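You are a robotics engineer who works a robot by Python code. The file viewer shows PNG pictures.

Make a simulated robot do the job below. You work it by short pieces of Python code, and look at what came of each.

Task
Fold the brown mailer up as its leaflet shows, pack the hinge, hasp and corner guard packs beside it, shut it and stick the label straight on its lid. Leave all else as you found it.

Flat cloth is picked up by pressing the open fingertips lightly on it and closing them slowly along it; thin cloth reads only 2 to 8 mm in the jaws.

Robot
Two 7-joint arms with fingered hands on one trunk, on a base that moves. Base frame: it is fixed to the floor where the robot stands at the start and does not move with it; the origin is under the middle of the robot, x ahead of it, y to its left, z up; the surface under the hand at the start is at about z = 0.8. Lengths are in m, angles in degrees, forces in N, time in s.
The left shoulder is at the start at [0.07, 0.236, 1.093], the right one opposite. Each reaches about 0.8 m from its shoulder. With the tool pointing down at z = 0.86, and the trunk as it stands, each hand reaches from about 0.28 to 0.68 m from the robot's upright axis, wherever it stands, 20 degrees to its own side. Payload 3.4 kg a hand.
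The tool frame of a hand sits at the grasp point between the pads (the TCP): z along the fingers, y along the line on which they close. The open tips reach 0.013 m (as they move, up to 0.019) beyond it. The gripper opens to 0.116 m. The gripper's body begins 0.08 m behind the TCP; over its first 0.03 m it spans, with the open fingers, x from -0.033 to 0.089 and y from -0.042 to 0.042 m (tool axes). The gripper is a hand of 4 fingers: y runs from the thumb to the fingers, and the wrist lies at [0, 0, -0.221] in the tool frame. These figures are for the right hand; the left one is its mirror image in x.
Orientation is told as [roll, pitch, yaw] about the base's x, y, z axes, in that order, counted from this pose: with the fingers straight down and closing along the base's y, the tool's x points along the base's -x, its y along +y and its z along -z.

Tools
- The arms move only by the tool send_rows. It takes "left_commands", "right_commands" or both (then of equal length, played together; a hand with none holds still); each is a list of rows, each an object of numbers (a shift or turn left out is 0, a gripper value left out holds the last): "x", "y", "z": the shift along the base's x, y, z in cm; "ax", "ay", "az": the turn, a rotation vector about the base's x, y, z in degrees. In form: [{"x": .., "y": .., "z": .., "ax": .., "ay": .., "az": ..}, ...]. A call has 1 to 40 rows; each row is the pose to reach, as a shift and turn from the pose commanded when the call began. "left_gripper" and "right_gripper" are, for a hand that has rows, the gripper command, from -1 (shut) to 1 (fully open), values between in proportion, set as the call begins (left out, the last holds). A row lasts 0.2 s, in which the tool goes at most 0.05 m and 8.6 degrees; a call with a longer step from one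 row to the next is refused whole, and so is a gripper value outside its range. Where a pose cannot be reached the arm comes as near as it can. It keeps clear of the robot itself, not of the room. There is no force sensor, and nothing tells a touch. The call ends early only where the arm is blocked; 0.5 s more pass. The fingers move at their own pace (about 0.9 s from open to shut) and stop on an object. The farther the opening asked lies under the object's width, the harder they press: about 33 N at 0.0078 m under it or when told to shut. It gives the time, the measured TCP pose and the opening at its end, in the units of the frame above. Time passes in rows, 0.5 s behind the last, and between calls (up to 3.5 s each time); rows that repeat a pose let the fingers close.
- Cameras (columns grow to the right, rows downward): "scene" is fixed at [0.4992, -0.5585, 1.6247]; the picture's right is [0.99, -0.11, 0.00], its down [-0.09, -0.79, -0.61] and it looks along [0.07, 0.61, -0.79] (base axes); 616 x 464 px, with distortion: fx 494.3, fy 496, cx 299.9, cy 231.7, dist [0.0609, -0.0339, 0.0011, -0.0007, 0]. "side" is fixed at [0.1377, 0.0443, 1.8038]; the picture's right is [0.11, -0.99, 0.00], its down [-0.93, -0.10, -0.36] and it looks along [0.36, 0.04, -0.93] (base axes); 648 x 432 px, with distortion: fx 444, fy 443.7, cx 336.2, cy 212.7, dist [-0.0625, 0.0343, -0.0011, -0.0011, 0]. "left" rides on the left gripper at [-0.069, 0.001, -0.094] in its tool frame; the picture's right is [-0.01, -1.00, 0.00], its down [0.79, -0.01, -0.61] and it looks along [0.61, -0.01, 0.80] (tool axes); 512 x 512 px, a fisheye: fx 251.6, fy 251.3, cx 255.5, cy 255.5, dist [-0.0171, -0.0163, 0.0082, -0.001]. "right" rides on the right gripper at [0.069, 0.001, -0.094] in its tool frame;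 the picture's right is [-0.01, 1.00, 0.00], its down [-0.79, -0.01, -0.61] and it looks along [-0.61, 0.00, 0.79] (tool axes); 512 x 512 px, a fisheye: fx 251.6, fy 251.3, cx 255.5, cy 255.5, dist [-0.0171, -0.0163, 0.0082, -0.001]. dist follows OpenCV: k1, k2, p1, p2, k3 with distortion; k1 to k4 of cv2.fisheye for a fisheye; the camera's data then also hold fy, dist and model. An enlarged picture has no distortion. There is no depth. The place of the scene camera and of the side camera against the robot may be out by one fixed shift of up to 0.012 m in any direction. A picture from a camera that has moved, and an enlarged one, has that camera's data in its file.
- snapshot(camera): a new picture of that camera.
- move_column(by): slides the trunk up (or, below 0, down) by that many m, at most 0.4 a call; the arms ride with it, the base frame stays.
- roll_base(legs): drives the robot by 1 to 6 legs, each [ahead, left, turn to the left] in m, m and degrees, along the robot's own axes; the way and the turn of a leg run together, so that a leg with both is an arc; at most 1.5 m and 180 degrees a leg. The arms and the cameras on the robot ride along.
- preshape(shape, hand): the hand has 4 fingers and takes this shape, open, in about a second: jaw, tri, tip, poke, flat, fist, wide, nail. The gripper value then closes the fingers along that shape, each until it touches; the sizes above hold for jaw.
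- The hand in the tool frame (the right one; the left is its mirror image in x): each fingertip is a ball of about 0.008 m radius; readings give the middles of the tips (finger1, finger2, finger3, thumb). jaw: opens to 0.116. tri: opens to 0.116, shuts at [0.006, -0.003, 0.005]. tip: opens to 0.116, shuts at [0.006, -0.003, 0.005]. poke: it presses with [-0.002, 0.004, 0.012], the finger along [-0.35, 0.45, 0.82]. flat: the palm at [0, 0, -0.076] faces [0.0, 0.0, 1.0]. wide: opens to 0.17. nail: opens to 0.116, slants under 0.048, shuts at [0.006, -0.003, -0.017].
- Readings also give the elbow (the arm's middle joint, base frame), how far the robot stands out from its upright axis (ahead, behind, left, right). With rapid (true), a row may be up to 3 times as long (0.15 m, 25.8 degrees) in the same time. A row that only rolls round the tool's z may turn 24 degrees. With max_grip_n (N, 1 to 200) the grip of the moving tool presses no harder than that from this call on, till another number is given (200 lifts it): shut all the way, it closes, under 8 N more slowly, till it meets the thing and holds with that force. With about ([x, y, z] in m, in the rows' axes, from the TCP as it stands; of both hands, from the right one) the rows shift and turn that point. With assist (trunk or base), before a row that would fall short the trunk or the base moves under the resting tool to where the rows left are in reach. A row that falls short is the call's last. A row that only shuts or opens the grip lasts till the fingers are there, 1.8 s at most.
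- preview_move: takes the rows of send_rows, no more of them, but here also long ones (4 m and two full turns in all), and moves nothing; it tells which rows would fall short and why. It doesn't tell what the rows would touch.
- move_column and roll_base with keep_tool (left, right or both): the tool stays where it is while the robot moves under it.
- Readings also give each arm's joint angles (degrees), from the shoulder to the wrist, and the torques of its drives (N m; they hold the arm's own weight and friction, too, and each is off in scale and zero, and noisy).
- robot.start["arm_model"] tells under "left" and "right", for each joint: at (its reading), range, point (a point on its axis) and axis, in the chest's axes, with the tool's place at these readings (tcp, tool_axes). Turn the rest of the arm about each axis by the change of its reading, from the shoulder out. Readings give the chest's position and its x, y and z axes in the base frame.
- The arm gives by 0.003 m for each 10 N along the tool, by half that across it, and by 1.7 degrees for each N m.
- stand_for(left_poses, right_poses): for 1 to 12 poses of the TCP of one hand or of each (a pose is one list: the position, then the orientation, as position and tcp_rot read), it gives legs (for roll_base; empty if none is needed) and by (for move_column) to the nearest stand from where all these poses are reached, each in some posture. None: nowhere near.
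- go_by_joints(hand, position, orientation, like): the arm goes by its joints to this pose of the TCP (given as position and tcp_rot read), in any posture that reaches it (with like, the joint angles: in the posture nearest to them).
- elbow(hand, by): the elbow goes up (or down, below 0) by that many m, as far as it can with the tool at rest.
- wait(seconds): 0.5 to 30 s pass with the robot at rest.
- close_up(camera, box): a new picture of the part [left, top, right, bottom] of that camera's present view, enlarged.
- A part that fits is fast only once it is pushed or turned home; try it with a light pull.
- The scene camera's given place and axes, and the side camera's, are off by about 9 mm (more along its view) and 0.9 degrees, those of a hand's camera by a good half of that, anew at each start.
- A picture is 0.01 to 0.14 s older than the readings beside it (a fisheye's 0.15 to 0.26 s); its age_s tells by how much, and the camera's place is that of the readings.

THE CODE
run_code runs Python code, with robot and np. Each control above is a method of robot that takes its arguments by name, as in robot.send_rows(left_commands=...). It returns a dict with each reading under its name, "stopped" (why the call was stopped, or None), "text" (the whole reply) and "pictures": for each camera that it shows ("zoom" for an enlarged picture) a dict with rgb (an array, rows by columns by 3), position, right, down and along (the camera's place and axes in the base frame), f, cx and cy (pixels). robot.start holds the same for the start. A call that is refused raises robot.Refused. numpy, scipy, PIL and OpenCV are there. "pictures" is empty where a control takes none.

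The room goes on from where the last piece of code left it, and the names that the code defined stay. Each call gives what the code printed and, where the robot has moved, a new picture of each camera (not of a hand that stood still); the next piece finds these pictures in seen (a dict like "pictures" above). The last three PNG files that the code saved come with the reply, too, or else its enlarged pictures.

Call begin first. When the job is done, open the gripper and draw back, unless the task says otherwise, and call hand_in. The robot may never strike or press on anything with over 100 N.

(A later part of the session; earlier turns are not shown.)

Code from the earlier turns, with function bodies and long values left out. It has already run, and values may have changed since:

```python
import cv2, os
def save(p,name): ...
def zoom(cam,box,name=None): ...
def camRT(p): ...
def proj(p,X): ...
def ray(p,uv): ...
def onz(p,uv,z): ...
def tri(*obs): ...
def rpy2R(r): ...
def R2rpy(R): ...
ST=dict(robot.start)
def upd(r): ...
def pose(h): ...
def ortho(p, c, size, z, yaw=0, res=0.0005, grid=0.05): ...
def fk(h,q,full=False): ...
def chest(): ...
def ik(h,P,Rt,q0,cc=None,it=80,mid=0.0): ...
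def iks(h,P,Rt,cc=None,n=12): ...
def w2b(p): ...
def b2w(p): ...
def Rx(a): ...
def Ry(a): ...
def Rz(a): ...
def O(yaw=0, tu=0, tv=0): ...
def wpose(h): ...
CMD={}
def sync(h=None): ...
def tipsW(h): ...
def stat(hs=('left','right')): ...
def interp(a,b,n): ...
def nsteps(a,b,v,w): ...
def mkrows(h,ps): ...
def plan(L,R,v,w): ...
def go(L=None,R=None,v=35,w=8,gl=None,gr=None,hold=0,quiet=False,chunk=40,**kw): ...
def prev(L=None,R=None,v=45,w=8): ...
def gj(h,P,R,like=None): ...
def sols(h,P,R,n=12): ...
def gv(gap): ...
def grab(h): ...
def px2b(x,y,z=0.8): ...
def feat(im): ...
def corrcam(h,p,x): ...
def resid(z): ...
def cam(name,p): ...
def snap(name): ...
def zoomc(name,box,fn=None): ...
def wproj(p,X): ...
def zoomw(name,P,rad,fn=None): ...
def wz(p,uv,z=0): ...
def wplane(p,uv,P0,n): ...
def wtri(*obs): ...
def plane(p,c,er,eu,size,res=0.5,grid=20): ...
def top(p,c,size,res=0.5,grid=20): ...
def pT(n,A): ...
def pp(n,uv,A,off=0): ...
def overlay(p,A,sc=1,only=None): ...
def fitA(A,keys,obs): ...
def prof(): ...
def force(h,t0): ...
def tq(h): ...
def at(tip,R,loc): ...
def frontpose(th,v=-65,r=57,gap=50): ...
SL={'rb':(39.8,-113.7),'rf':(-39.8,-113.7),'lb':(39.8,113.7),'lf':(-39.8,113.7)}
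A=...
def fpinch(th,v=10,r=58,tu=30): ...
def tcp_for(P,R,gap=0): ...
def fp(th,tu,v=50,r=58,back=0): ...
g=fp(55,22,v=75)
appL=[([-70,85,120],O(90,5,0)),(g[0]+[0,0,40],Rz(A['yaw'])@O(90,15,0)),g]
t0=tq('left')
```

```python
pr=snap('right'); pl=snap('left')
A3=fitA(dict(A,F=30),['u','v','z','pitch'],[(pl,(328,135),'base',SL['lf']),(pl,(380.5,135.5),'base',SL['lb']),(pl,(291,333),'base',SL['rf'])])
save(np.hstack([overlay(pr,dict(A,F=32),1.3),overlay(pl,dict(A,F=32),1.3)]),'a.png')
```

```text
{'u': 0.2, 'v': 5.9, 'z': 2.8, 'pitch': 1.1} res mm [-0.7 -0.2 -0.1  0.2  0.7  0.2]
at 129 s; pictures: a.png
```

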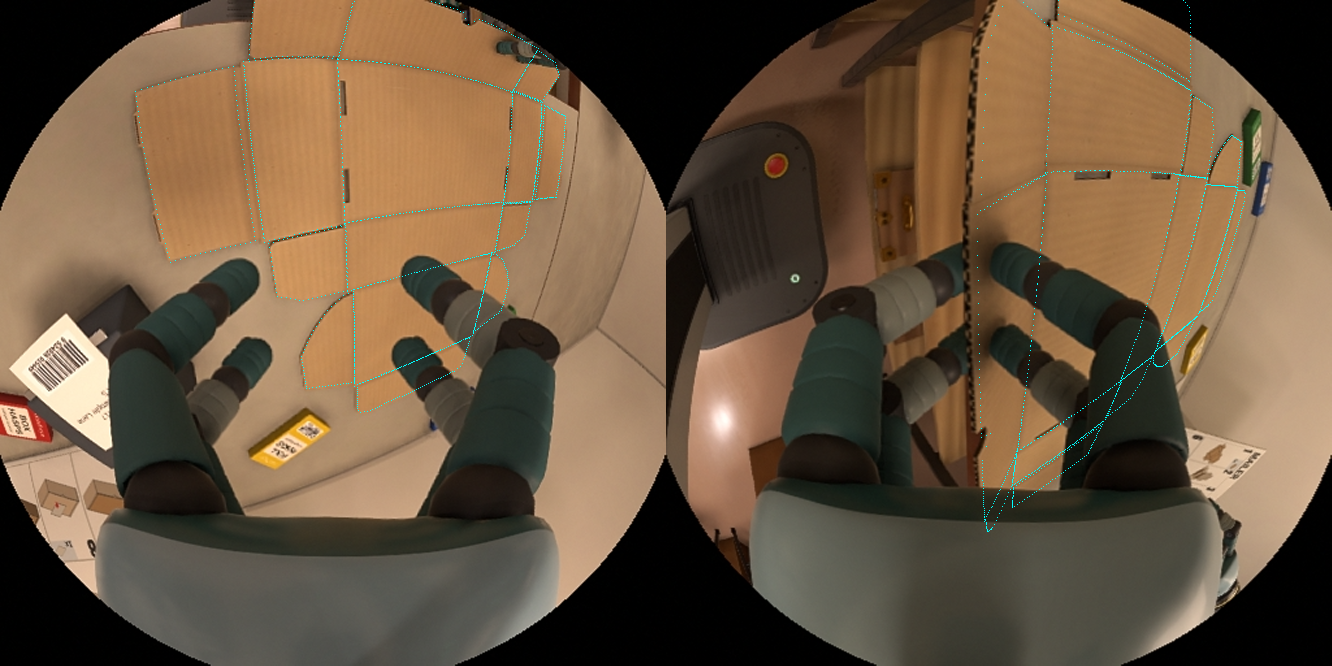

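```python
prev(L=[fp(22,38,v=75),fp(14,42,v=75)])
go(L=[fp(22,38,v=75),fp(14,42,v=75)],v=5,w=2.5,hold=1); print(force('left',t0).round(1))
pr=snap('right'); pl=snap('left')
save(np.hstack([overlay(pr,dict(A,F=15),1.3),overlay(pl,dict(A,F=15),1.3)]),'a.png')
```

```text
PREVIEW(2): every row is in reach
left P [-133.2   71.9   20.8] dP [ 1.  -2.2  4.3] dR [ 0.2 -0.7 -0.3] gap 0.0016 q [  33   28 -124  119  -23 -101  -60] elb [-151.  326.  270.]
[ 2.2 -0.3  5.7]
at 130 s; pictures: scene, left, side, a.png
```

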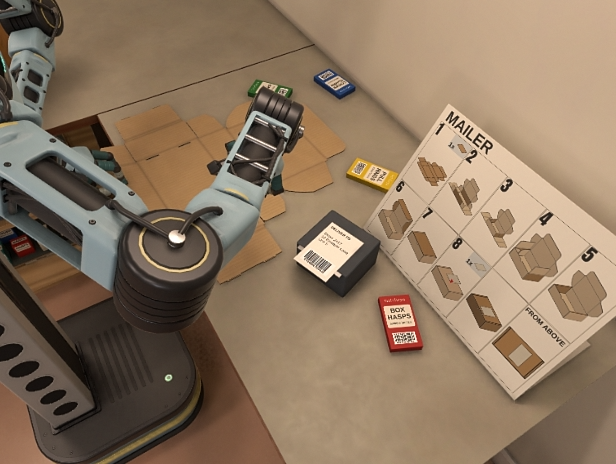

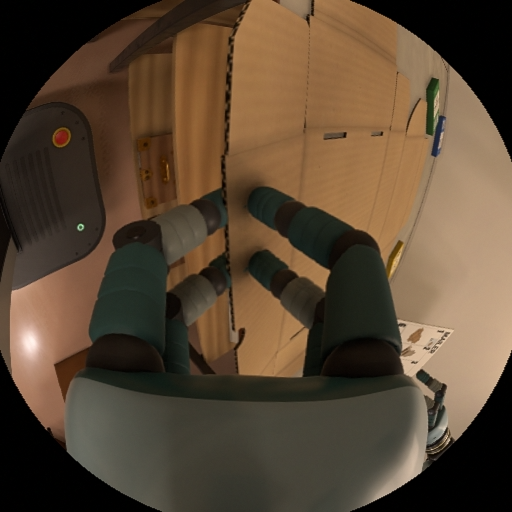

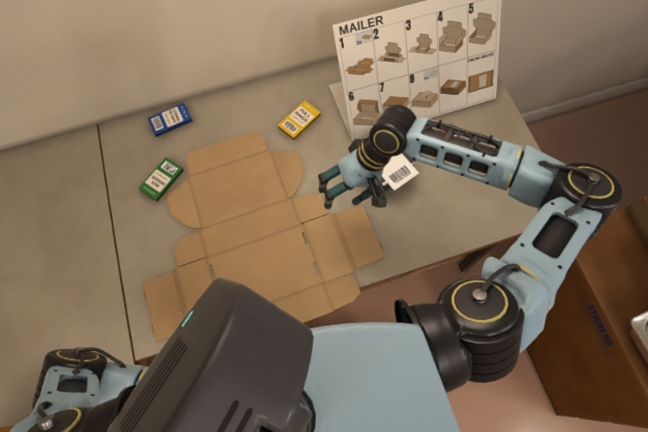

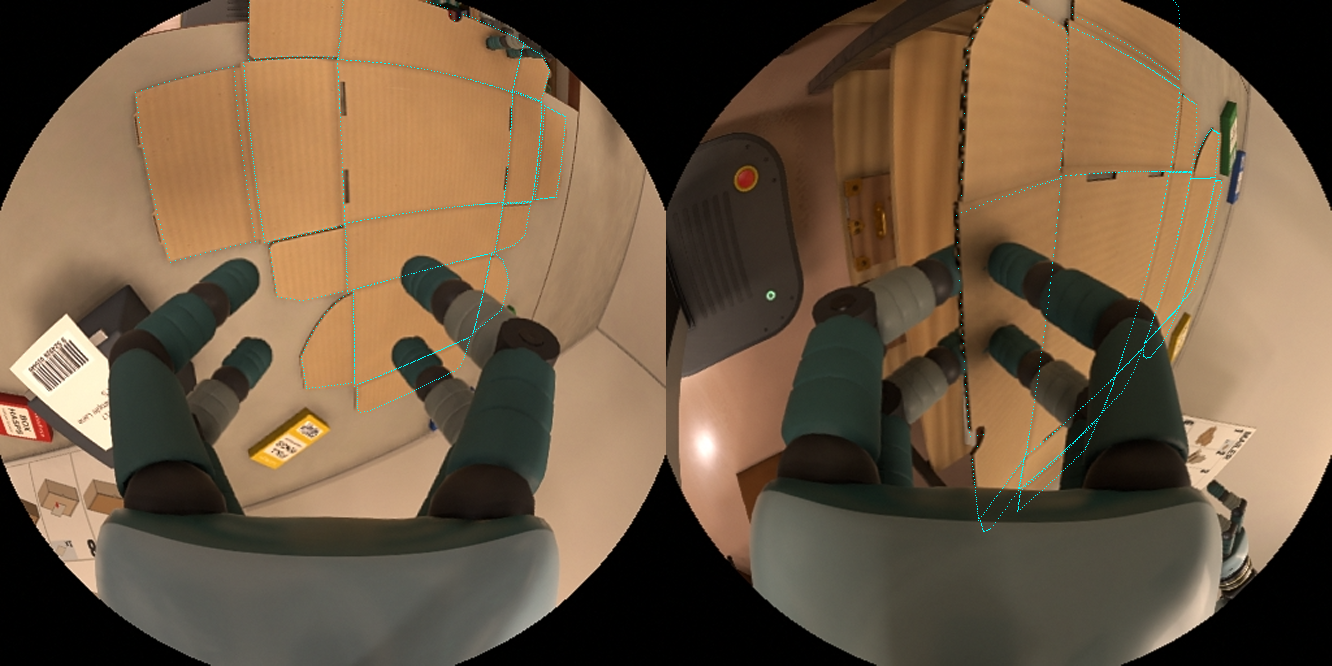

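```python
def lp(u,z,tu): return at([u,78,z],Rz(A['yaw'])@O(90,tu,0),(0,0,5))
go(L=[lp(-125,27,36),lp(-117,45,28),lp(-110,75,20),lp(-100,105,14),lp(-88,135,8)],v=8,w=3,hold=2); print(force('left',t0).round(1))
pr=snap('right'); pl=snap('left'); zc2=zoomc('scene',[100,60,360,300],'a.png')
```

```text
left P [-87.7  77.  141. ] dP [ 1.  -0.9  1. ] dR [-0.1 -0.1  0. ] gap 0.0008 q [ 51  42 -90 141  43 -97 -81] elb [-106.  382.  351.]
[-3.2 -1.8 -3.7]
at 135 s; pictures: scene, left, side, a.png
```

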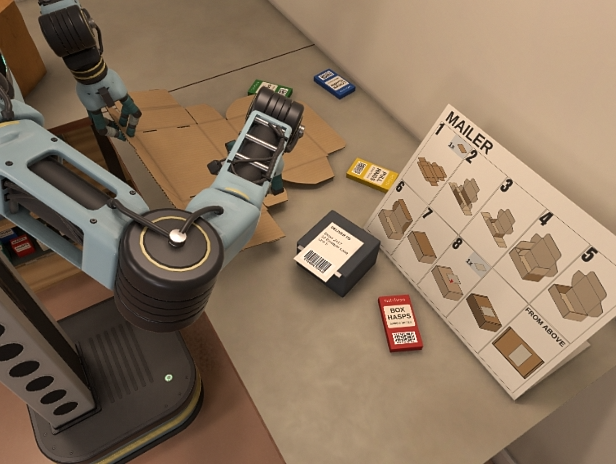

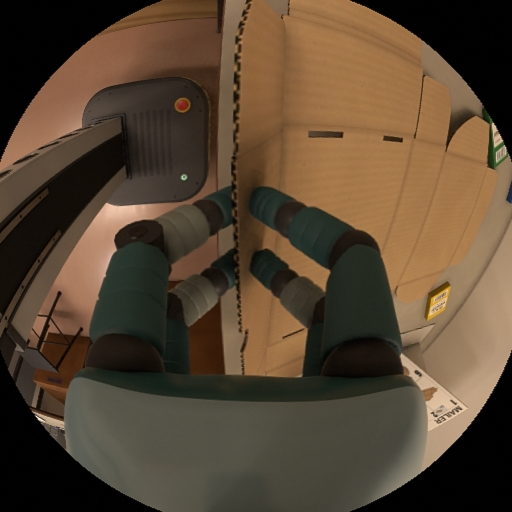

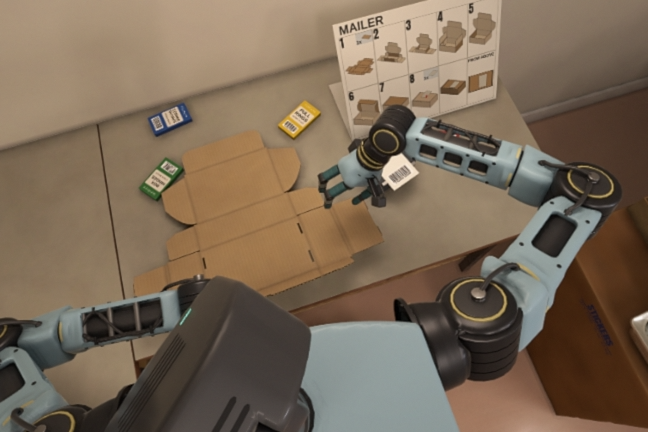

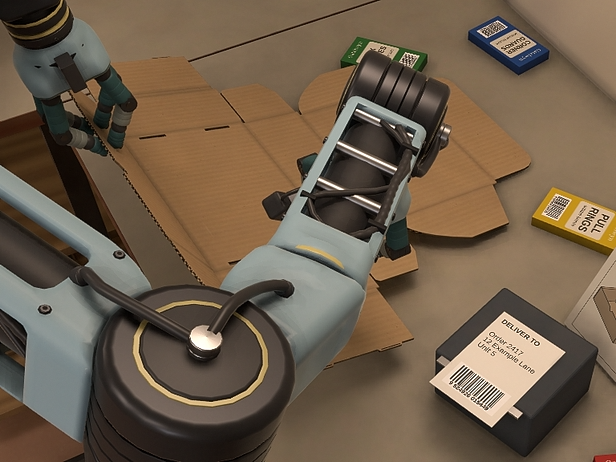

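```python
zs2=zoomc('side',[140,120,400,300],'a.png')
save(cv2.resize(pr['rgb'],None,fx=1.5,fy=1.5),'b.png')
```

```text
at 135 s; pictures: a.png, b.png
```

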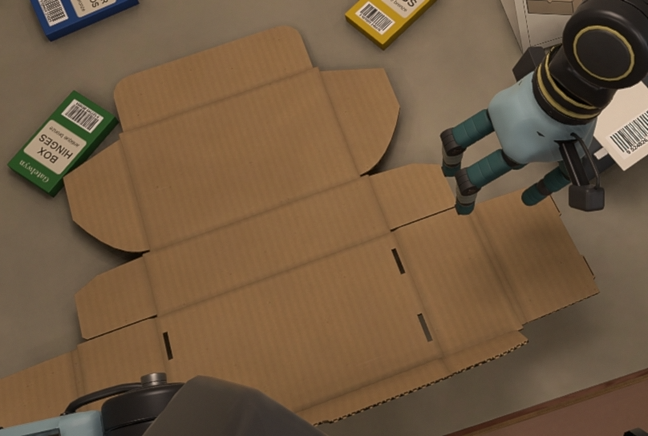

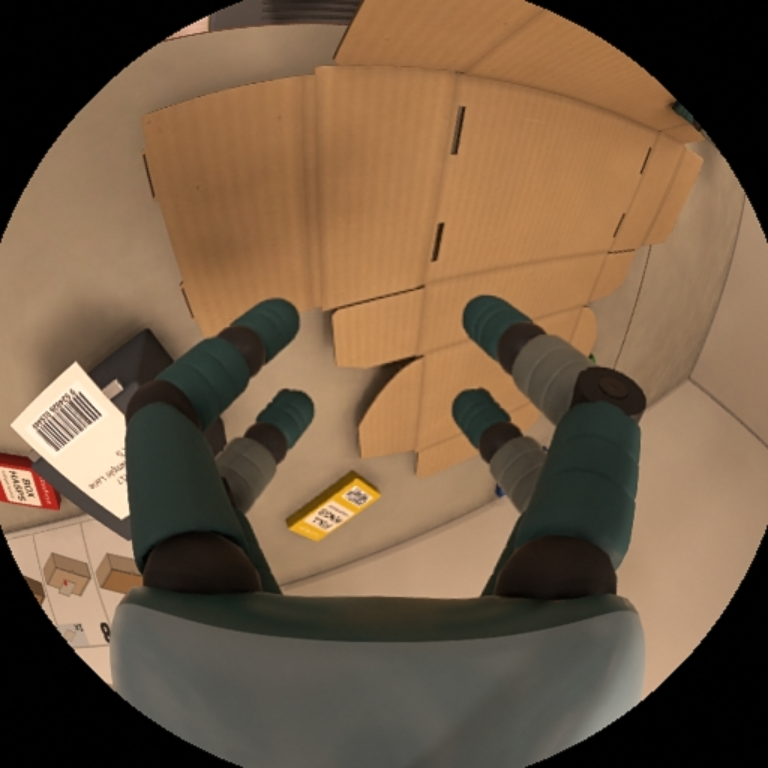

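```python
s=lambda x,y:((x+.5)/1.5-.5,(y+.5)/1.5-.5)
obs=[(zs2,(398,261),'base',SL['rb']),(zs2,(424,327),'base',SL['rf']),(zs2,(168,346),'base',SL['lb']),(zs2,(361,175),'lid',(151,-109)),(zs2,(148,252),'lid',(151,109)),(zs2,(316,68),'lid',(297,-109)),(zs2,(385,69),'Wr',(268,-174)),(zs2,(64,176),'Wl',(268,174)),(zs2,(598,293),'Ir',(-71,-273)),
(pr,s(459,130),'base',SL['rf']),(pr,s(439,242),'base',SL['rb']),(pr,s(646,161),'base',SL['lf']),(pr,s(619,225),'base',SL['lb']),(pr,s(420,357),'lid',(151,-109)),(pr,s(362,457),'Wr',(268,-174)),(pr,s(146,116),'Ir',(-71,-273)),(pr,s(416,451),'lid',(297,-109)),
(zc2,(473,238),'Wr',(215,-174)),(zc2,(510,223),'Wr',(268,-174)),(zc2,(497,180),'lid',(297,-109))]
A4=fitA(dict(A,pitch=-15,z=60),['u','v','z','yaw','pitch','roll','B','lid','Sr'],obs)
print(pp('Wr',[(215,-174),(268,-174),(190,-160),(200,-135),(240,-135)],A4).round(1), pp('Ber',[(79,-189),(133,-189)],A4).round(1),pp('T',[(366,-86),(366,86)],A4).round(1))
```

```text
{'u': 17.6, 'v': 8.6, 'z': 59.9, 'yaw': 2.9, 'pitch': -16.5, 'roll': 0.2, 'B': 4.5, 'lid': 5.7, 'Sr': -1.3} res mm [ 0.2 -0.9  0.5 -1.5 -0.6 -1.8 -1.2  1.2  2.4 -2.3  1.6 -1.2 -1.8 -1.  -1.2  0.3  0.7  0.2 -1.1  1.5 -1.3  0.5 -1.3  0.8 -1.   0.4  3.2 -2.7 -0.8  0.6 -1.3
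 -0.4 -1.7  0.8 -3.1 -1.6 -3.4 -1.5 -3.4  1.9]
[[ 235.8 -154.6   15.2]
 [ 288.4 -152.     9.4]
 [ 210.3 -141.9   18. ]
 [ 219.  -116.4   17. ]
 [ 258.7 -114.4   12.6]] [[ 102.7 -176.3   37.1]
 [ 155.4 -173.7   25.8]] [[381.4 -59.2  -1.1]
 [372.8 112.6  -0.5]]
at 135 s; pictures: none, as the robot has not moved
```

```python
pth=[lp(-75,175,6),lp(-58,215,4),lp(-40,250,0)]
prev(L=pth)
go(L=pth,v=10,w=3,hold=2)
pr=snap('right'); zs2=zoomc('side',[140,120,400,300],'a.png'); zc2=zoomc('scene',[100,60,360,300],'b.png')
A5=dict(A4); A5.update(pitch=-32,u=40,z=135,B=5,lid=6)
```

```text
PREVIEW(3): every row is in reach
left P [-38.9  76.9 254.4] dP [ 1.1 -1.1 -0.6] dR [ 0.  -0.  -0.3] gap 0.0004 q [  71   41  -75  135   81 -101  -86] elb [-61. 377. 422.]
at 138 s; pictures: scene, left, side, a.png, b.png
```

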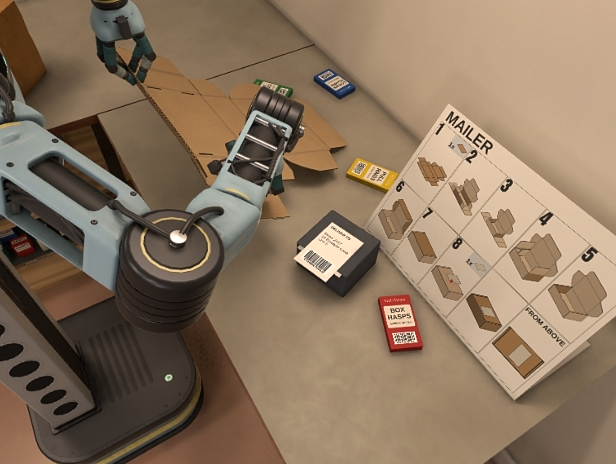

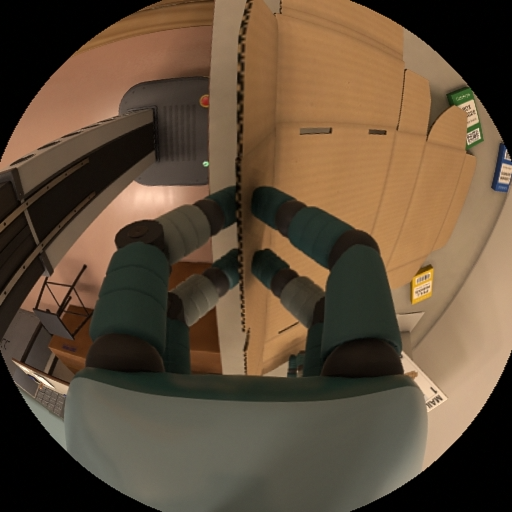

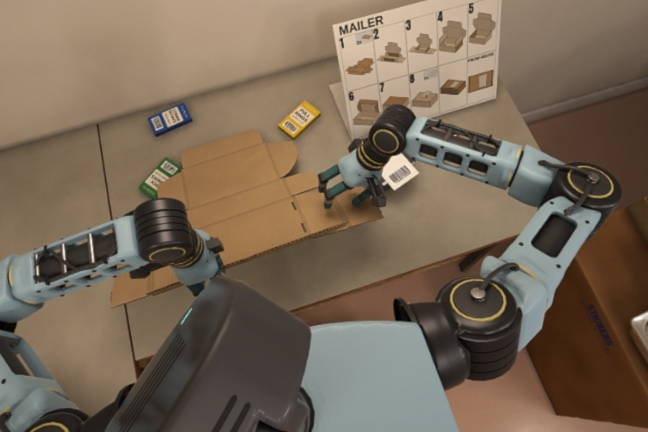

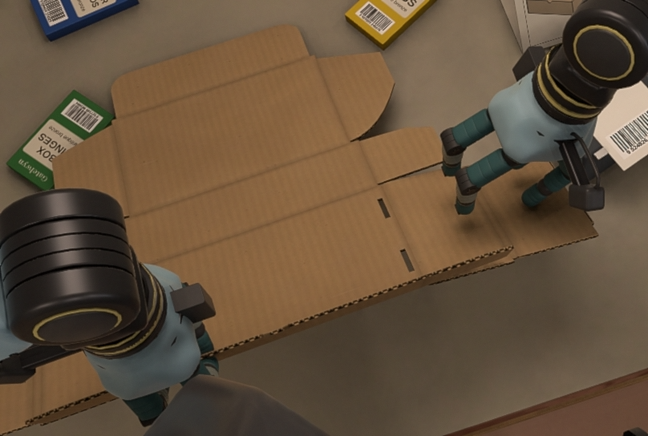

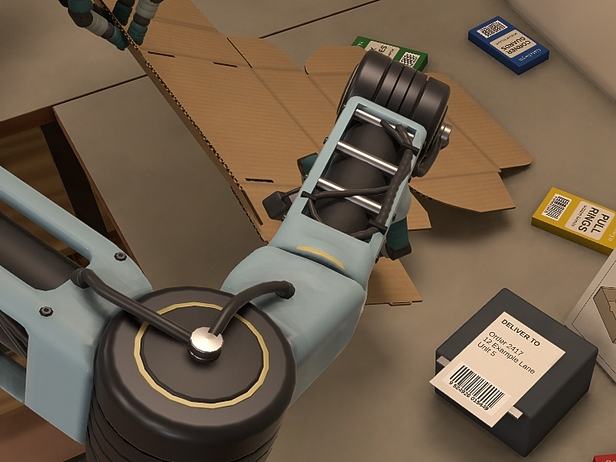

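```python
go(R=[([80,-215,225],None),([150,-225,215],O(0,5,40))],v=20)
prev(R=[([150,-225,215],O(-90,5,40)),([160,-215,190],Rz(-20)@O(-180,0,45))])
go(R=[([150,-225,215],O(-90,5,40)),([160,-215,190],Rz(-20)@O(-180,0,45))],gr=gv(60),hold=1)
pr=snap('right'); zs2=zoomc('side',[140,120,400,300],'a.png'); zc2=zoomc('scene',[100,60,360,300],'b.png')
```

```text
right P [ 153.7 -227.4  213. ] dP [ 3.7 -2.4 -2. ] dR [0.1 0.3 0.1] gap 0.0498 q [ 58  61 -66  90 112 -66 -75] elb [-146. -479.  418.]
PREVIEW(26): right hand would fall short: row 24, 25, 26 (row 24: joint 7 at its end (1 is at the shoulder); short by 0.001 m and 74.0 degrees; another posture of the arm reaches the last pose; with assist the robot looks for a place from which the rows are in reach)
right P [ 163.  -217.8  189.6] dP [ 3.  -2.8 -0.4] dR [ 0.1 -0.  -0.3] gap 0.0592 q [ 64  66 -83  96 117 -44 120] elb [-155. -489.  432.]
at 147 s; pictures: scene, right, side, a.png, b.png
```

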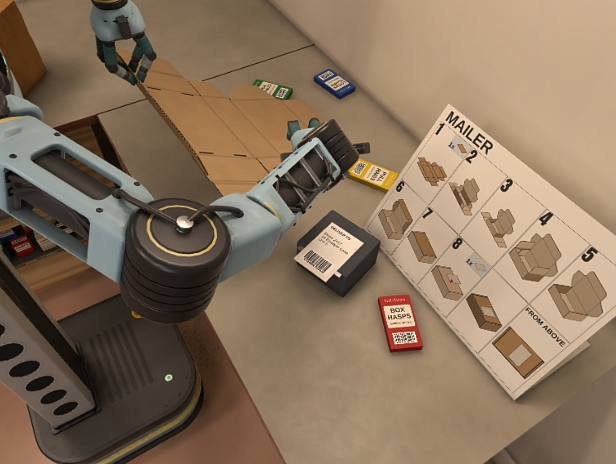

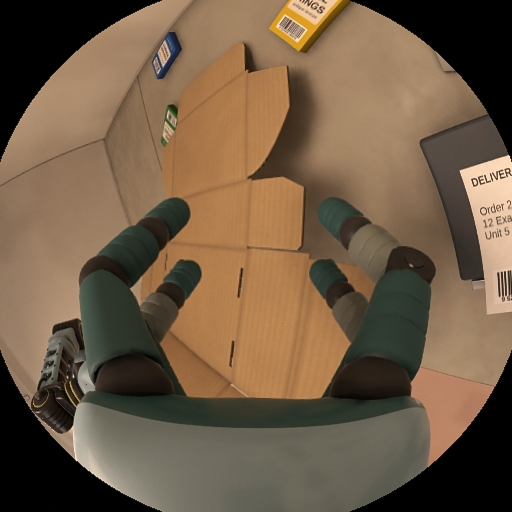

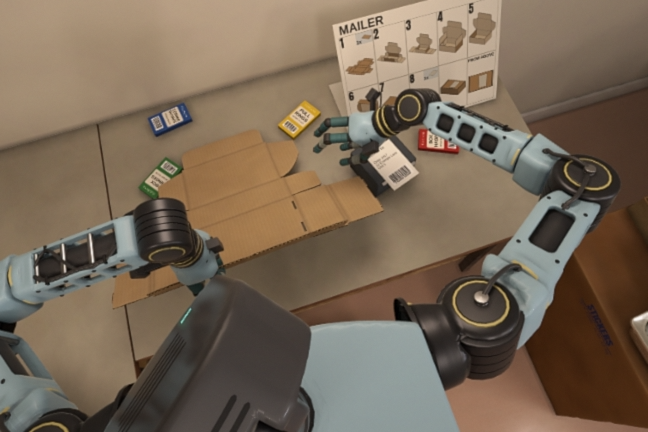

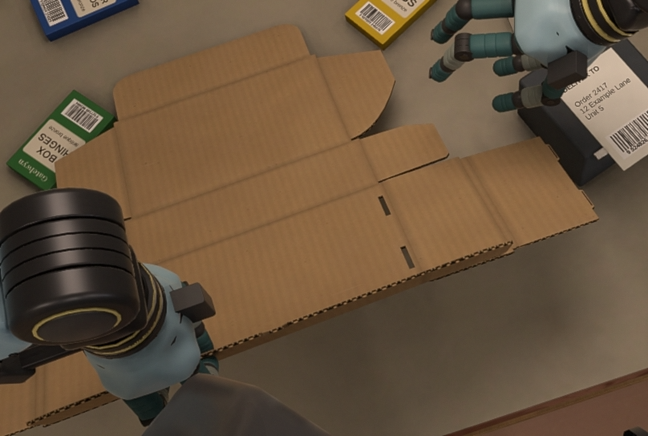

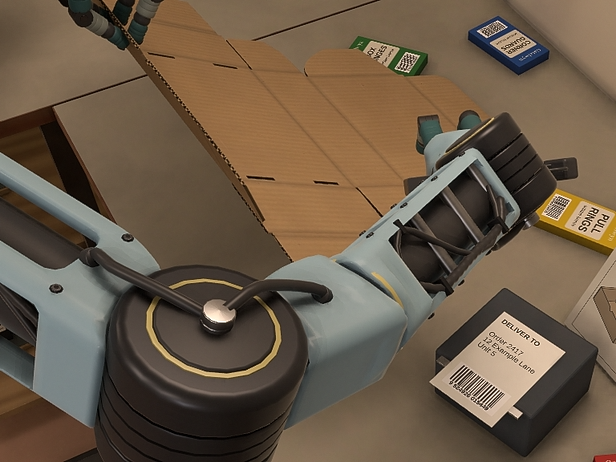

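```python
psd=snap('side'); psc=snap('scene')
print('leaflet',wtri((psd,(333,25)),(psc,(448,104))),wtri((psd,(352,141)),(psc,(365,227))),wtri((psd,(497,97)),(psc,(515,399))))
obs=[(zs2,(384,206),'base',SL['rb']),(zs2,(407,257),'base',SL['rf']),(zs2,(351,139),'lid',(151,-109)),(zs2,(130,218),'lid',(151,109)),(zs2,(316,56),'lid',(297,-109)),(zs2,(379,50),'Wr',(268,-174)),(zs2,(55,161),'Wl',(268,174)),(zs2,(598,219),'Ir',(-71,-273)),
(pr,(240.5,282),'base',SL['rb']),(pr,(232,353),'base',SL['rf']),(pr,(249,178),'lid',(151,-109)),(pr,(287,66),'Wr',(268,-174)),(pr,(246,70),'lid',(297,-109)),(pr,(304,247),'Ber',(79,-189)),
(zc2,(261,178),'base',SL['rf']),(zc2,(325,182),'base',SL['rb']),(zc2,(224,65),'base',SL['lb']),(zc2,(169,50),'base',SL['lf'])]
A5=fitA(A5,['u','v','z','yaw','pitch','roll','B','lid','Sr'],obs)
print(pp('Wr',[(215,-174),(268,-174),(190,-160),(180,-125),(218,-125)],A5).round(1), pp('Ber',[(79,-189),(133,-189)],A5).round(1),pp('T',[(366,-86),(366,86)],A5).round(1),pp('Ir',[(71,-273)],A5))
```

```text
leaflet (array([ 413.5, -301.4,  257.9]), [0.1, 0.1]) (array([ 267.3, -302.2,   -1.4]), [1.9, 1.9]) (array([ 266.2, -721.1,    6.8]), [0.0, 0.0])
{'u': 47.6, 'v': 8.3, 'z': 153.8, 'yaw': 3.1, 'pitch': -33.4, 'roll': 0.3, 'B': 6.5, 'lid': 5.8, 'Sr': -4.6} res mm [-0.7 -2.  -1.4 -3.8 -1.   1.3  0.5 -1.5 -2.  -2.3  0.7  0.  -2.4 -1.1 -1.   0.1  2.4 -0.   0.7 -0.3  0.7  0.3  2.3 -1.1  3.6 -0.7  1.1  1.9 -0.3 -3.  -0.5
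 -0.5  1.  -0.3 -7.7  2.7]
[[ 246.3 -155.3   54.3]
 [ 295.7 -152.7   35.2]
 [ 222.3 -142.6   63.4]
 [ 211.2 -108.1   67.1]
 [ 246.6 -106.2   53.5]] [[ 123.3 -176.9  109.8]
 [ 171.4 -174.3   85.3]] [[382.5 -60.    0.3]
 [373.7 111.8   1.1]] [ 113.8589 -260.939   103.0801]
at 147 s; pictures: none, as the robot has not moved
```

```python
def wingpose(A,lu=189,lv=-118,off=-12,tv=55,sk=10):
    Rw,t=pT('lid',A); R=Rw@Rz(-sk)@O(-180,0,tv); return at(pp('lid',(lu,lv),A,off),R,(0,23,5))
pre=wingpose(A5,lv=-192); print(pre[0])
pth=[(pre[0]+[-5,0,60],pre[1]),pre]
prev(R=pth+[wingpose(A5)])
go(R=pth,gr=gv(30),v=15,hold=1); print(tipsW('right').round(1))
```

```text
[ 227.5244 -165.4021   72.1318]
PREVIEW(8): right hand would fall short: row 4, 5, 6, 7, 8 (row 4: the arm is stretched; short by 0.007 m and 2.0 degrees; the last pose is in reach with the trunk moved by -0.1 m; with assist the robot looks for a place from which the rows are in reach)
time_s: 148.5
left_position: [0.2906, 0.2834, 1.0556]
left_tcp_rot: [-0.1, 0.1, 117.0]
left_finger_gap: 0.001
left_shape: jaw
left_fingertips: [[-0.0199, 0.006, 0.004], [0.019, 0.0051, 0.0043], [0.0191, -0.0081, 0.0038], [-0.0184, -0.0066, 0.0036]]
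left_joint angles: [70.6, 41.0, -75.7, 135.0, 80.3, -101.1, -86.1]
left_joint torques: [8.97, 0.79, 5.22, 0.94, 0.05, 0.09, -0.05]
left_elbow: [0.142, 0.543, 1.2263]
right_position: [0.631, 0.1704, 0.933]
right_tcp_rot: [-51.4, -20.0, -163.7]
right_finger_gap: 0.0306
right_shape: jaw
right_fingertips: [[0.0184, 0.0229, 0.0046], [-0.0192, 0.0227, 0.0036], [-0.0191, -0.0237, 0.0053], [0.0187, -0.0226, 0.0042]]
right_joint angles: [65.7, 13.8, -80.1, 9.7, 134.7, -86.1, 89.7]
right_joint torques: [13.09, -0.11, 1.75, 2.51, 0.27, -0.09, 0.16]
right_elbow: [0.4508, -0.0492, 1.1837]
right hand out of reach, approached as far as the arm can: row 7 (ro
Traceback (most recent call last):
  File "code38", line 7, in <module>
    go(R=pth,gr=gv(30),v=15,hold=1); print(tipsW('right').round(1))
    ~~^^^^^^^^^^^^^^^^^^^^^^^^^^^^^
  File "code9", line 64, in go
    raise RuntimeError('stopped')
RuntimeError: stopped
at 149 s; pictures: scene, right, side
```

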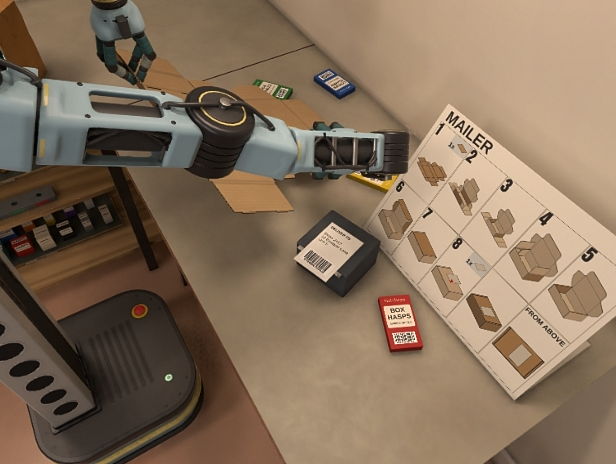

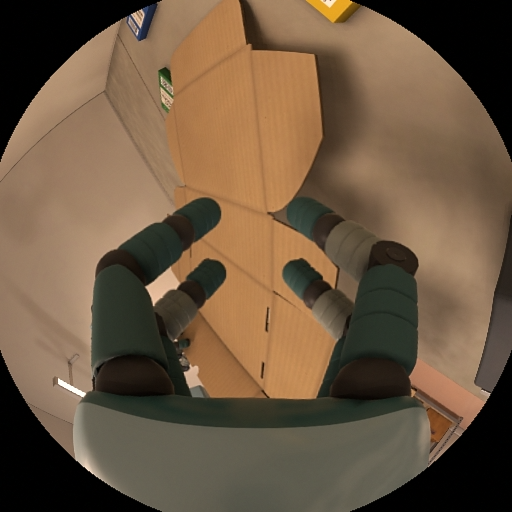

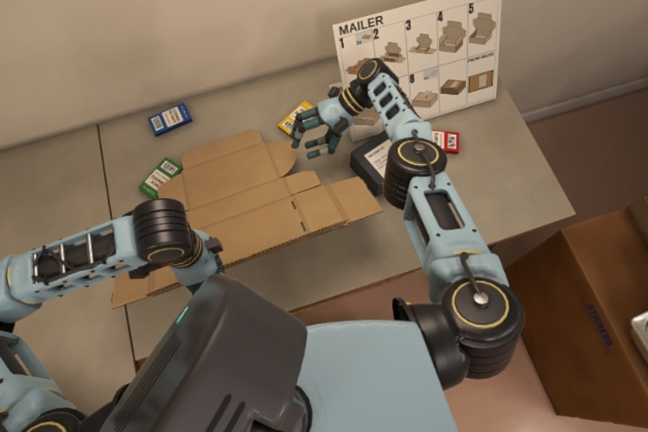

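```python
def prev(L=None,R=None,v=45,w=8,strict=True):
    out=plan(L,R,v,w); n=len(next(iter(out.values()))); idx=sorted(set(np.linspace(0,n-1,min(n,40)).round().astype(int)))
    r=robot.preview_move(**{h+'_commands':mkrows(h,[out[h][i] for i in idx]) for h in out})
    t='\n'.join(l for l in r['text'].split('\n') if 'fingertips at the last' not in l)
    if 'short' in t:
        print('PREVIEW(%d):'%len(idx),t)
        if strict: raise RuntimeError('preview')
        return False
    return True
def gop(L=None,R=None,**k):
    prev(L,R); return go(L,R,**k)
def wingpose(A,lu=189,lv=-118,off=-12,tv=58,sk=14,roll=-18):
    R=Rz(-sk)@O(-180+roll,0,tv); return at(pp('lid',(lu,lv),A,off),R,(0,23,5))
pre=wingpose(A5,lu=186,lv=-190); print(pre[0]); stat('right')
pth=[(pre[0]+[-5,0,50],pre[1]),pre]
prev(R=pth+[wingpose(A5)])
go(R=pth,v=15,hold=1); print(tipsW('right').round(1))
def loc(n,A,X):
    R,t=pT(n,A); return ((np.array(X)-t)@R).round(1)
print(loc('lid',A5,tipsW('right')))
```

```text
[ 224.4795 -167.4753   74.6974]
right P [ 224.4 -166.6  133. ] dP [0. 0. 0.] dR [0. 0. 0.] gap 0.0306 q [ 66  14 -80  10 135 -86  90] elb [ -31. -291.  384.]
right P [ 221.2 -168.1   74.3] dP [-3.3 -0.6 -0.4] dR [-0.2  0.2  0.2] gap 0.0307 q [ 50  33 -72  45 137 -56  96] elb [ -92. -378.  342.]
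[[ 228.7 -181.    48.6]
 [ 195.3 -167.2   59.2]
 [ 215.4 -146.4   95.6]
 [ 248.1 -162.4   85.3]]
[[ 199.3 -198.8  -12.1]
 [ 165.1 -183.3  -14. ]
 [ 171.8 -163.4   27.5]
 [ 205.2 -181.    29.4]]
at 151 s; pictures: scene, right, side
```

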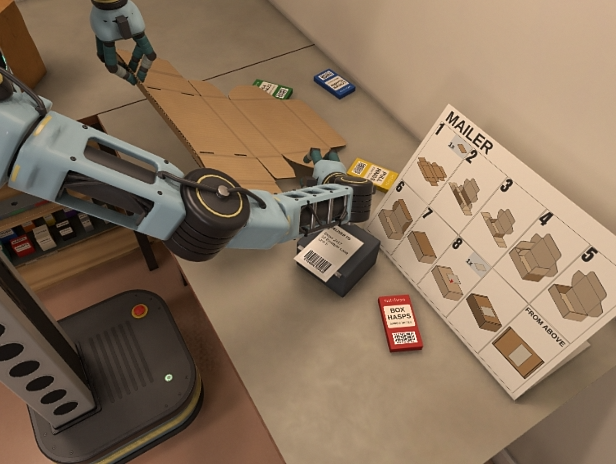

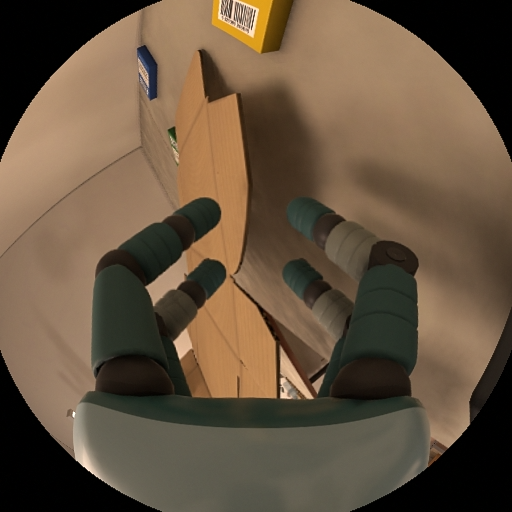

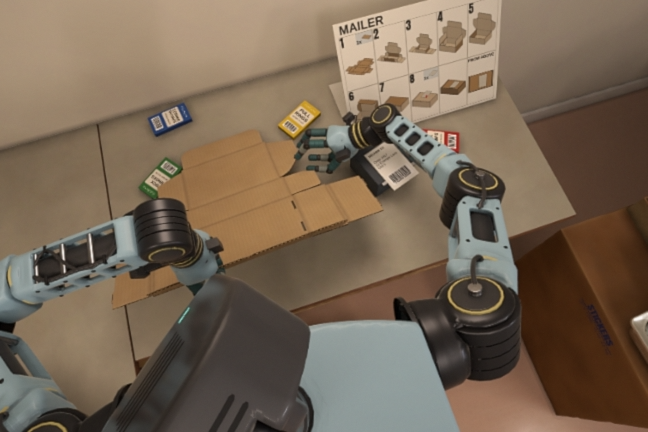

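```python
gop(R=wingpose(A5,lu=198,lv=-124),v=10,hold=1); print(loc('lid',A5,tipsW('right')))
pr1=snap('right')
# plan of the lowering: base pitch shrinks, lid stays carried
seq=[]
for k,(u,z,pit,B,lid,F,tu) in enumerate([(38,125,-27,7,6,43,3),(28,92,-19,7,6,43,7),(17,58,-10,8,6,43,12),(9,28,-2,10,5,43,22),(5,9,6,8,4,45,30)]):
    Ak=dict(A5,u=u,z=z,pitch=pit,B=B,lid=lid,F=F,v=6,yaw=2.8)
    print(k,'pinch',pp('F',(-134,75),Ak).round(),'wing',pp('lid',(198,-124),Ak).round(),'tuck',pp('T',(366,0),Ak).round(),'fcrease',pp('base',(-76,0),Ak).round())
```

```text
right P [ 228.4 -101.6   71.4] dP [-3.9 -0.6  0.7] dR [-0.2  0.2  0.3] gap 0.0303 q [ 52  26 -76  45 137 -49  99] elb [ -77. -347.  334.]
[[ 210.4 -132.7  -11.2]
 [ 176.7 -117.1  -15.2]
 [ 182.8  -97.3   28.3]
 [ 216.2 -114.9   30.3]]
0 pinch [-53.  76. 214.] wing [ 227. -109.   53.] tuck [384.  23.  13.] fcrease [-30.   3. 160.]
1 pinch [-74.  76. 168.] wing [ 226. -109.   46.] tuck [387.  23.  29.] fcrease [-44.   2. 117.]
2 pinch [-96.  75. 118.] wing [ 219. -108.   45.] tuck [381.  23.  57.] fcrease [-58.   2.  71.]
3 pinch [-111.   75.   72.] wing [ 211. -108.   46.] tuck [368.  23.  84.] fcrease [-67.   2.  31.]
4 pinch [-119.   75.   38.] wing [ 204. -109.   49.] tuck [357.  23. 102.] fcrease [-70.   2.   1.]
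at 154 s; pictures: scene, right, side
```

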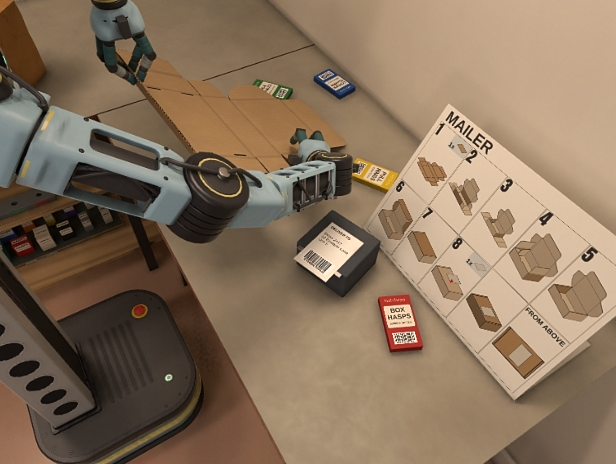

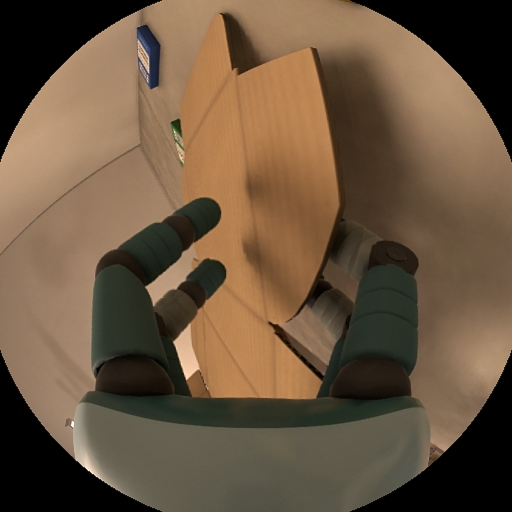

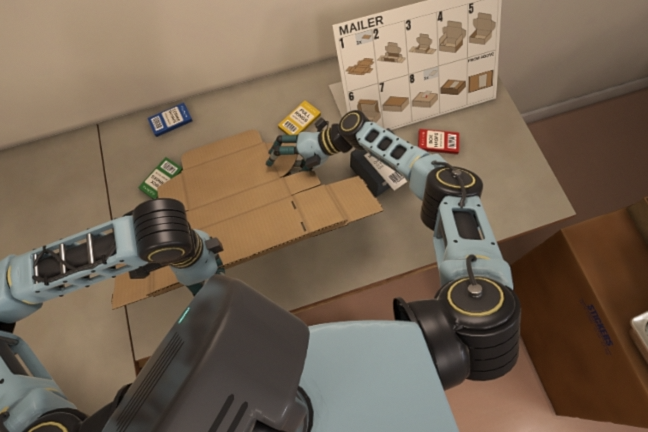

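```python
Ls=[];Rs_=[]
for k,(u,z,pit,B,lid,F,tu) in enumerate([(38,125,-27,7,6,43,3),(28,92,-19,7,6,43,7),(17,58,-10,8,6,43,12),(9,28,-2,10,5,43,22),(5,9,6,8,4,45,30)]):
    Ak=dict(A5,u=u,z=z,pitch=pit,B=B,lid=lid,F=F,v=6,yaw=2.8)
    P=pp('F',(-134,75),Ak); Ls.append(lp(P[0],P[2],tu)); 
    wp=wingpose(Ak,lu=198,lv=-124,off=-10,roll=0.85*(pit+B+lid)); Rs_.append(wp)
gop(L=Ls,R=Rs_,v=10,w=4,hold=2)
save(overlay(snap('right'),Ak,1.3),'a.png')
```

```text
left P [-122.7   79.2   43.6] dP [-1.   1.3  1.3] dR [0.2 0.1 0. ] gap 0.0012 q [  44   33 -122  130   -3  -96  -62] elb [-117.  348.  309.]
right P [ 197.8 -100.5   61.5] dP [-5.2 -1.   0.5] dR [-0.3  0.1  0.1] gap 0.0305 q [ 46  32 -74  57 132 -44  69] elb [ -99. -377.  325.]
at 159 s; pictures: scene, right, left, side, a.png
```

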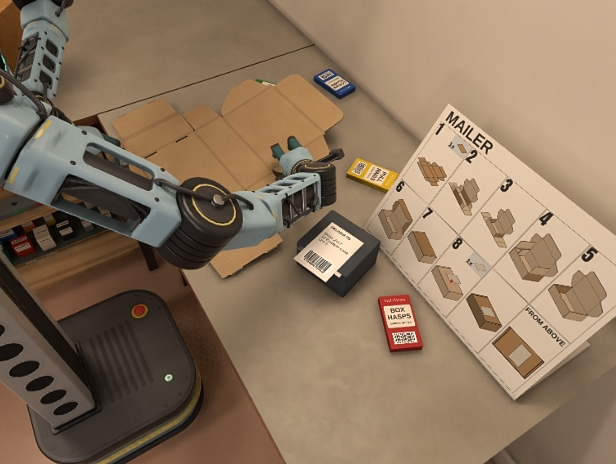

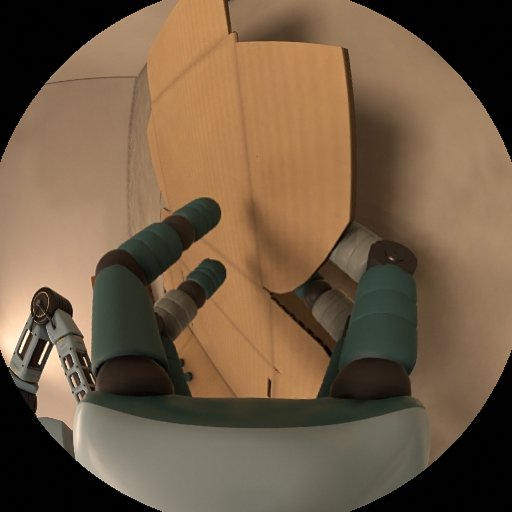

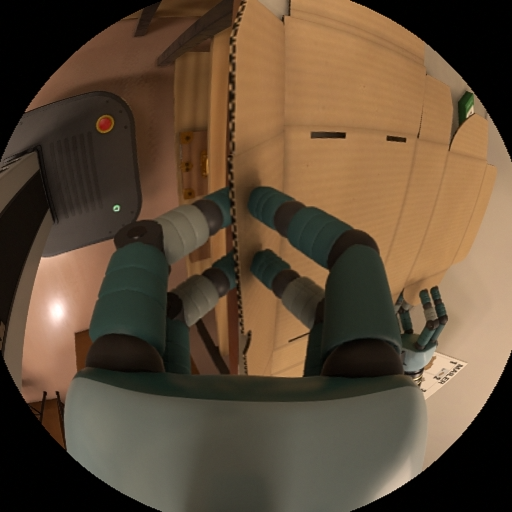

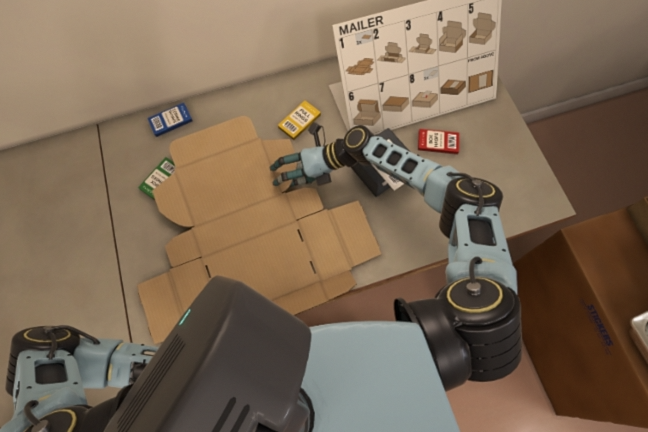

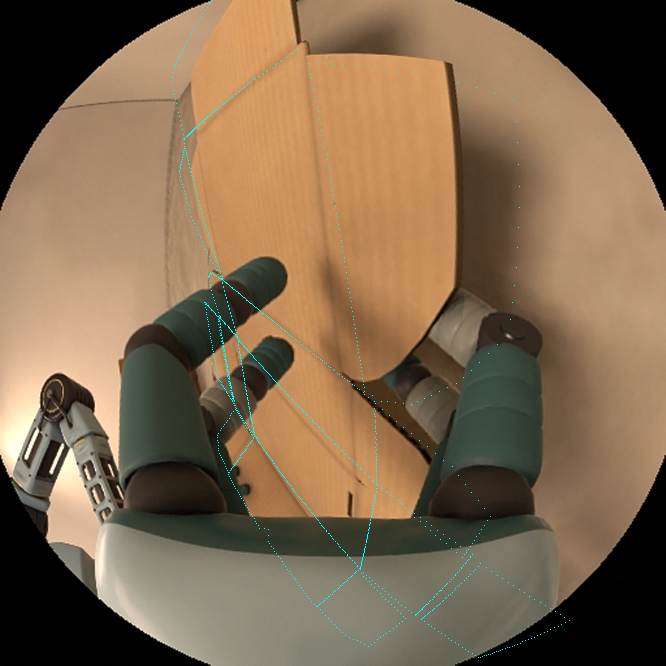

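```python
go(gl=gv(50),hold=3,max_grip_n=200)
P,R=CMD['left']
gop(L=[(P+[0,0,45],Rz(2.5)@O(90,18,0)),([-70,70,130],O(90,0,0)),([-25,25,110],O(182.5))],v=20)
go(gl=1,hold=3)
pl=snap('left'); zs2=zoomc('side',[140,100,400,300],'a.png')
```

```text
left P [-122.4   79.5   43.2] dP [-0.7  1.6  0.9] dR [0.2 0.2 0. ] gap 0.0499 q [  44   33 -122  130   -3  -96  -62] elb [-117.  348.  309.]
left P [-24.3  24.3 111.1] dP [ 0.7 -0.7  1.1] dR [-0.   0.1  0.1] gap 0.0501 q [ 46  28 -79 116  51 -96  -5] elb [-87. 323. 320.]
left P [-23.8  24.5 111.6] dP [ 1.2 -0.5  1.6] dR [-0.1  0.1  0.1] gap 0.1154 q [ 46  28 -79 116  51 -96  -5] elb [-87. 323. 320.]
at 167 s; pictures: scene, left, side, a.png
```

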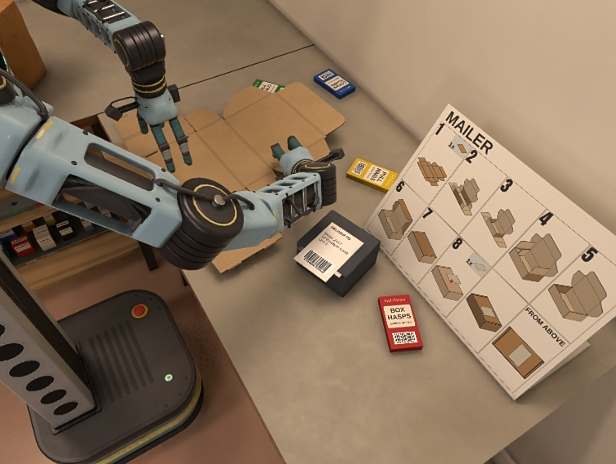

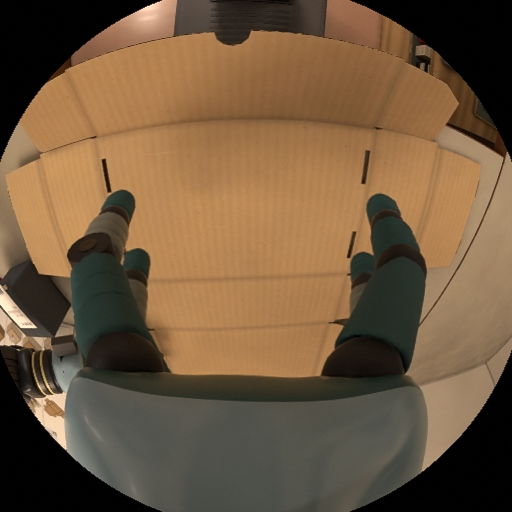

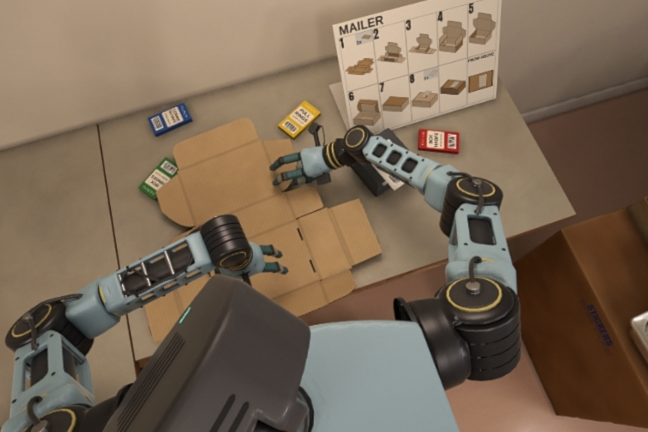

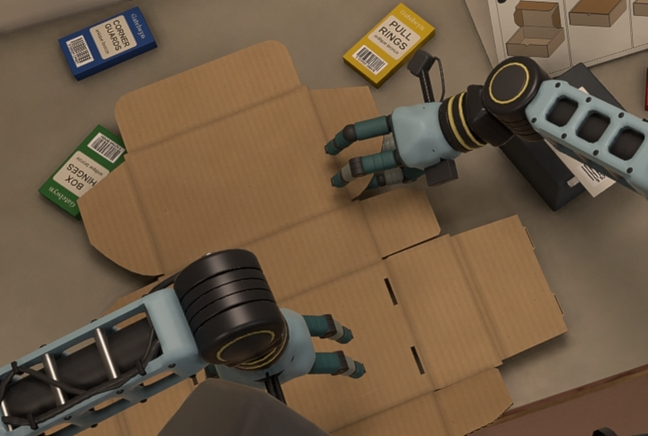

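```python
def press(h,P,R,z0,target=15,step=1.5,zmin=None):
    P=np.array(P,float); kw=lambda p:{('L' if h=='left' else 'R'):p}
    go(**kw(([P[0],P[1],z0],R)),v=10,hold=1,quiet=True); t0=tq(h); z=z0; zmin=z0-16 if zmin is None else zmin
    while z>zmin:
        z-=step; go(**kw(([P[0],P[1],z],R)),quiet=True); f=force(h,t0)
        if f[2]>target: break
    print('press',h,'cmd z',z,'f',f.round(1),'tips z',tipsW(h)[:,2].round(1),'gap',ST[h+'_finger_gap']); return t0
t0l=press('left',[-20,15],O(182.5),17,target=16)
pl=snap('left'); pr=snap('right'); zs2=zoomc('side',[140,100,400,300],'a.png')
```

```text
press left cmd z 5.0 f [-2.1  1.7 16.6] tips z [ 9.   9.4 10.3  9.9] gap 0.1158
at 175 s; pictures: scene, left, side, a.png
```

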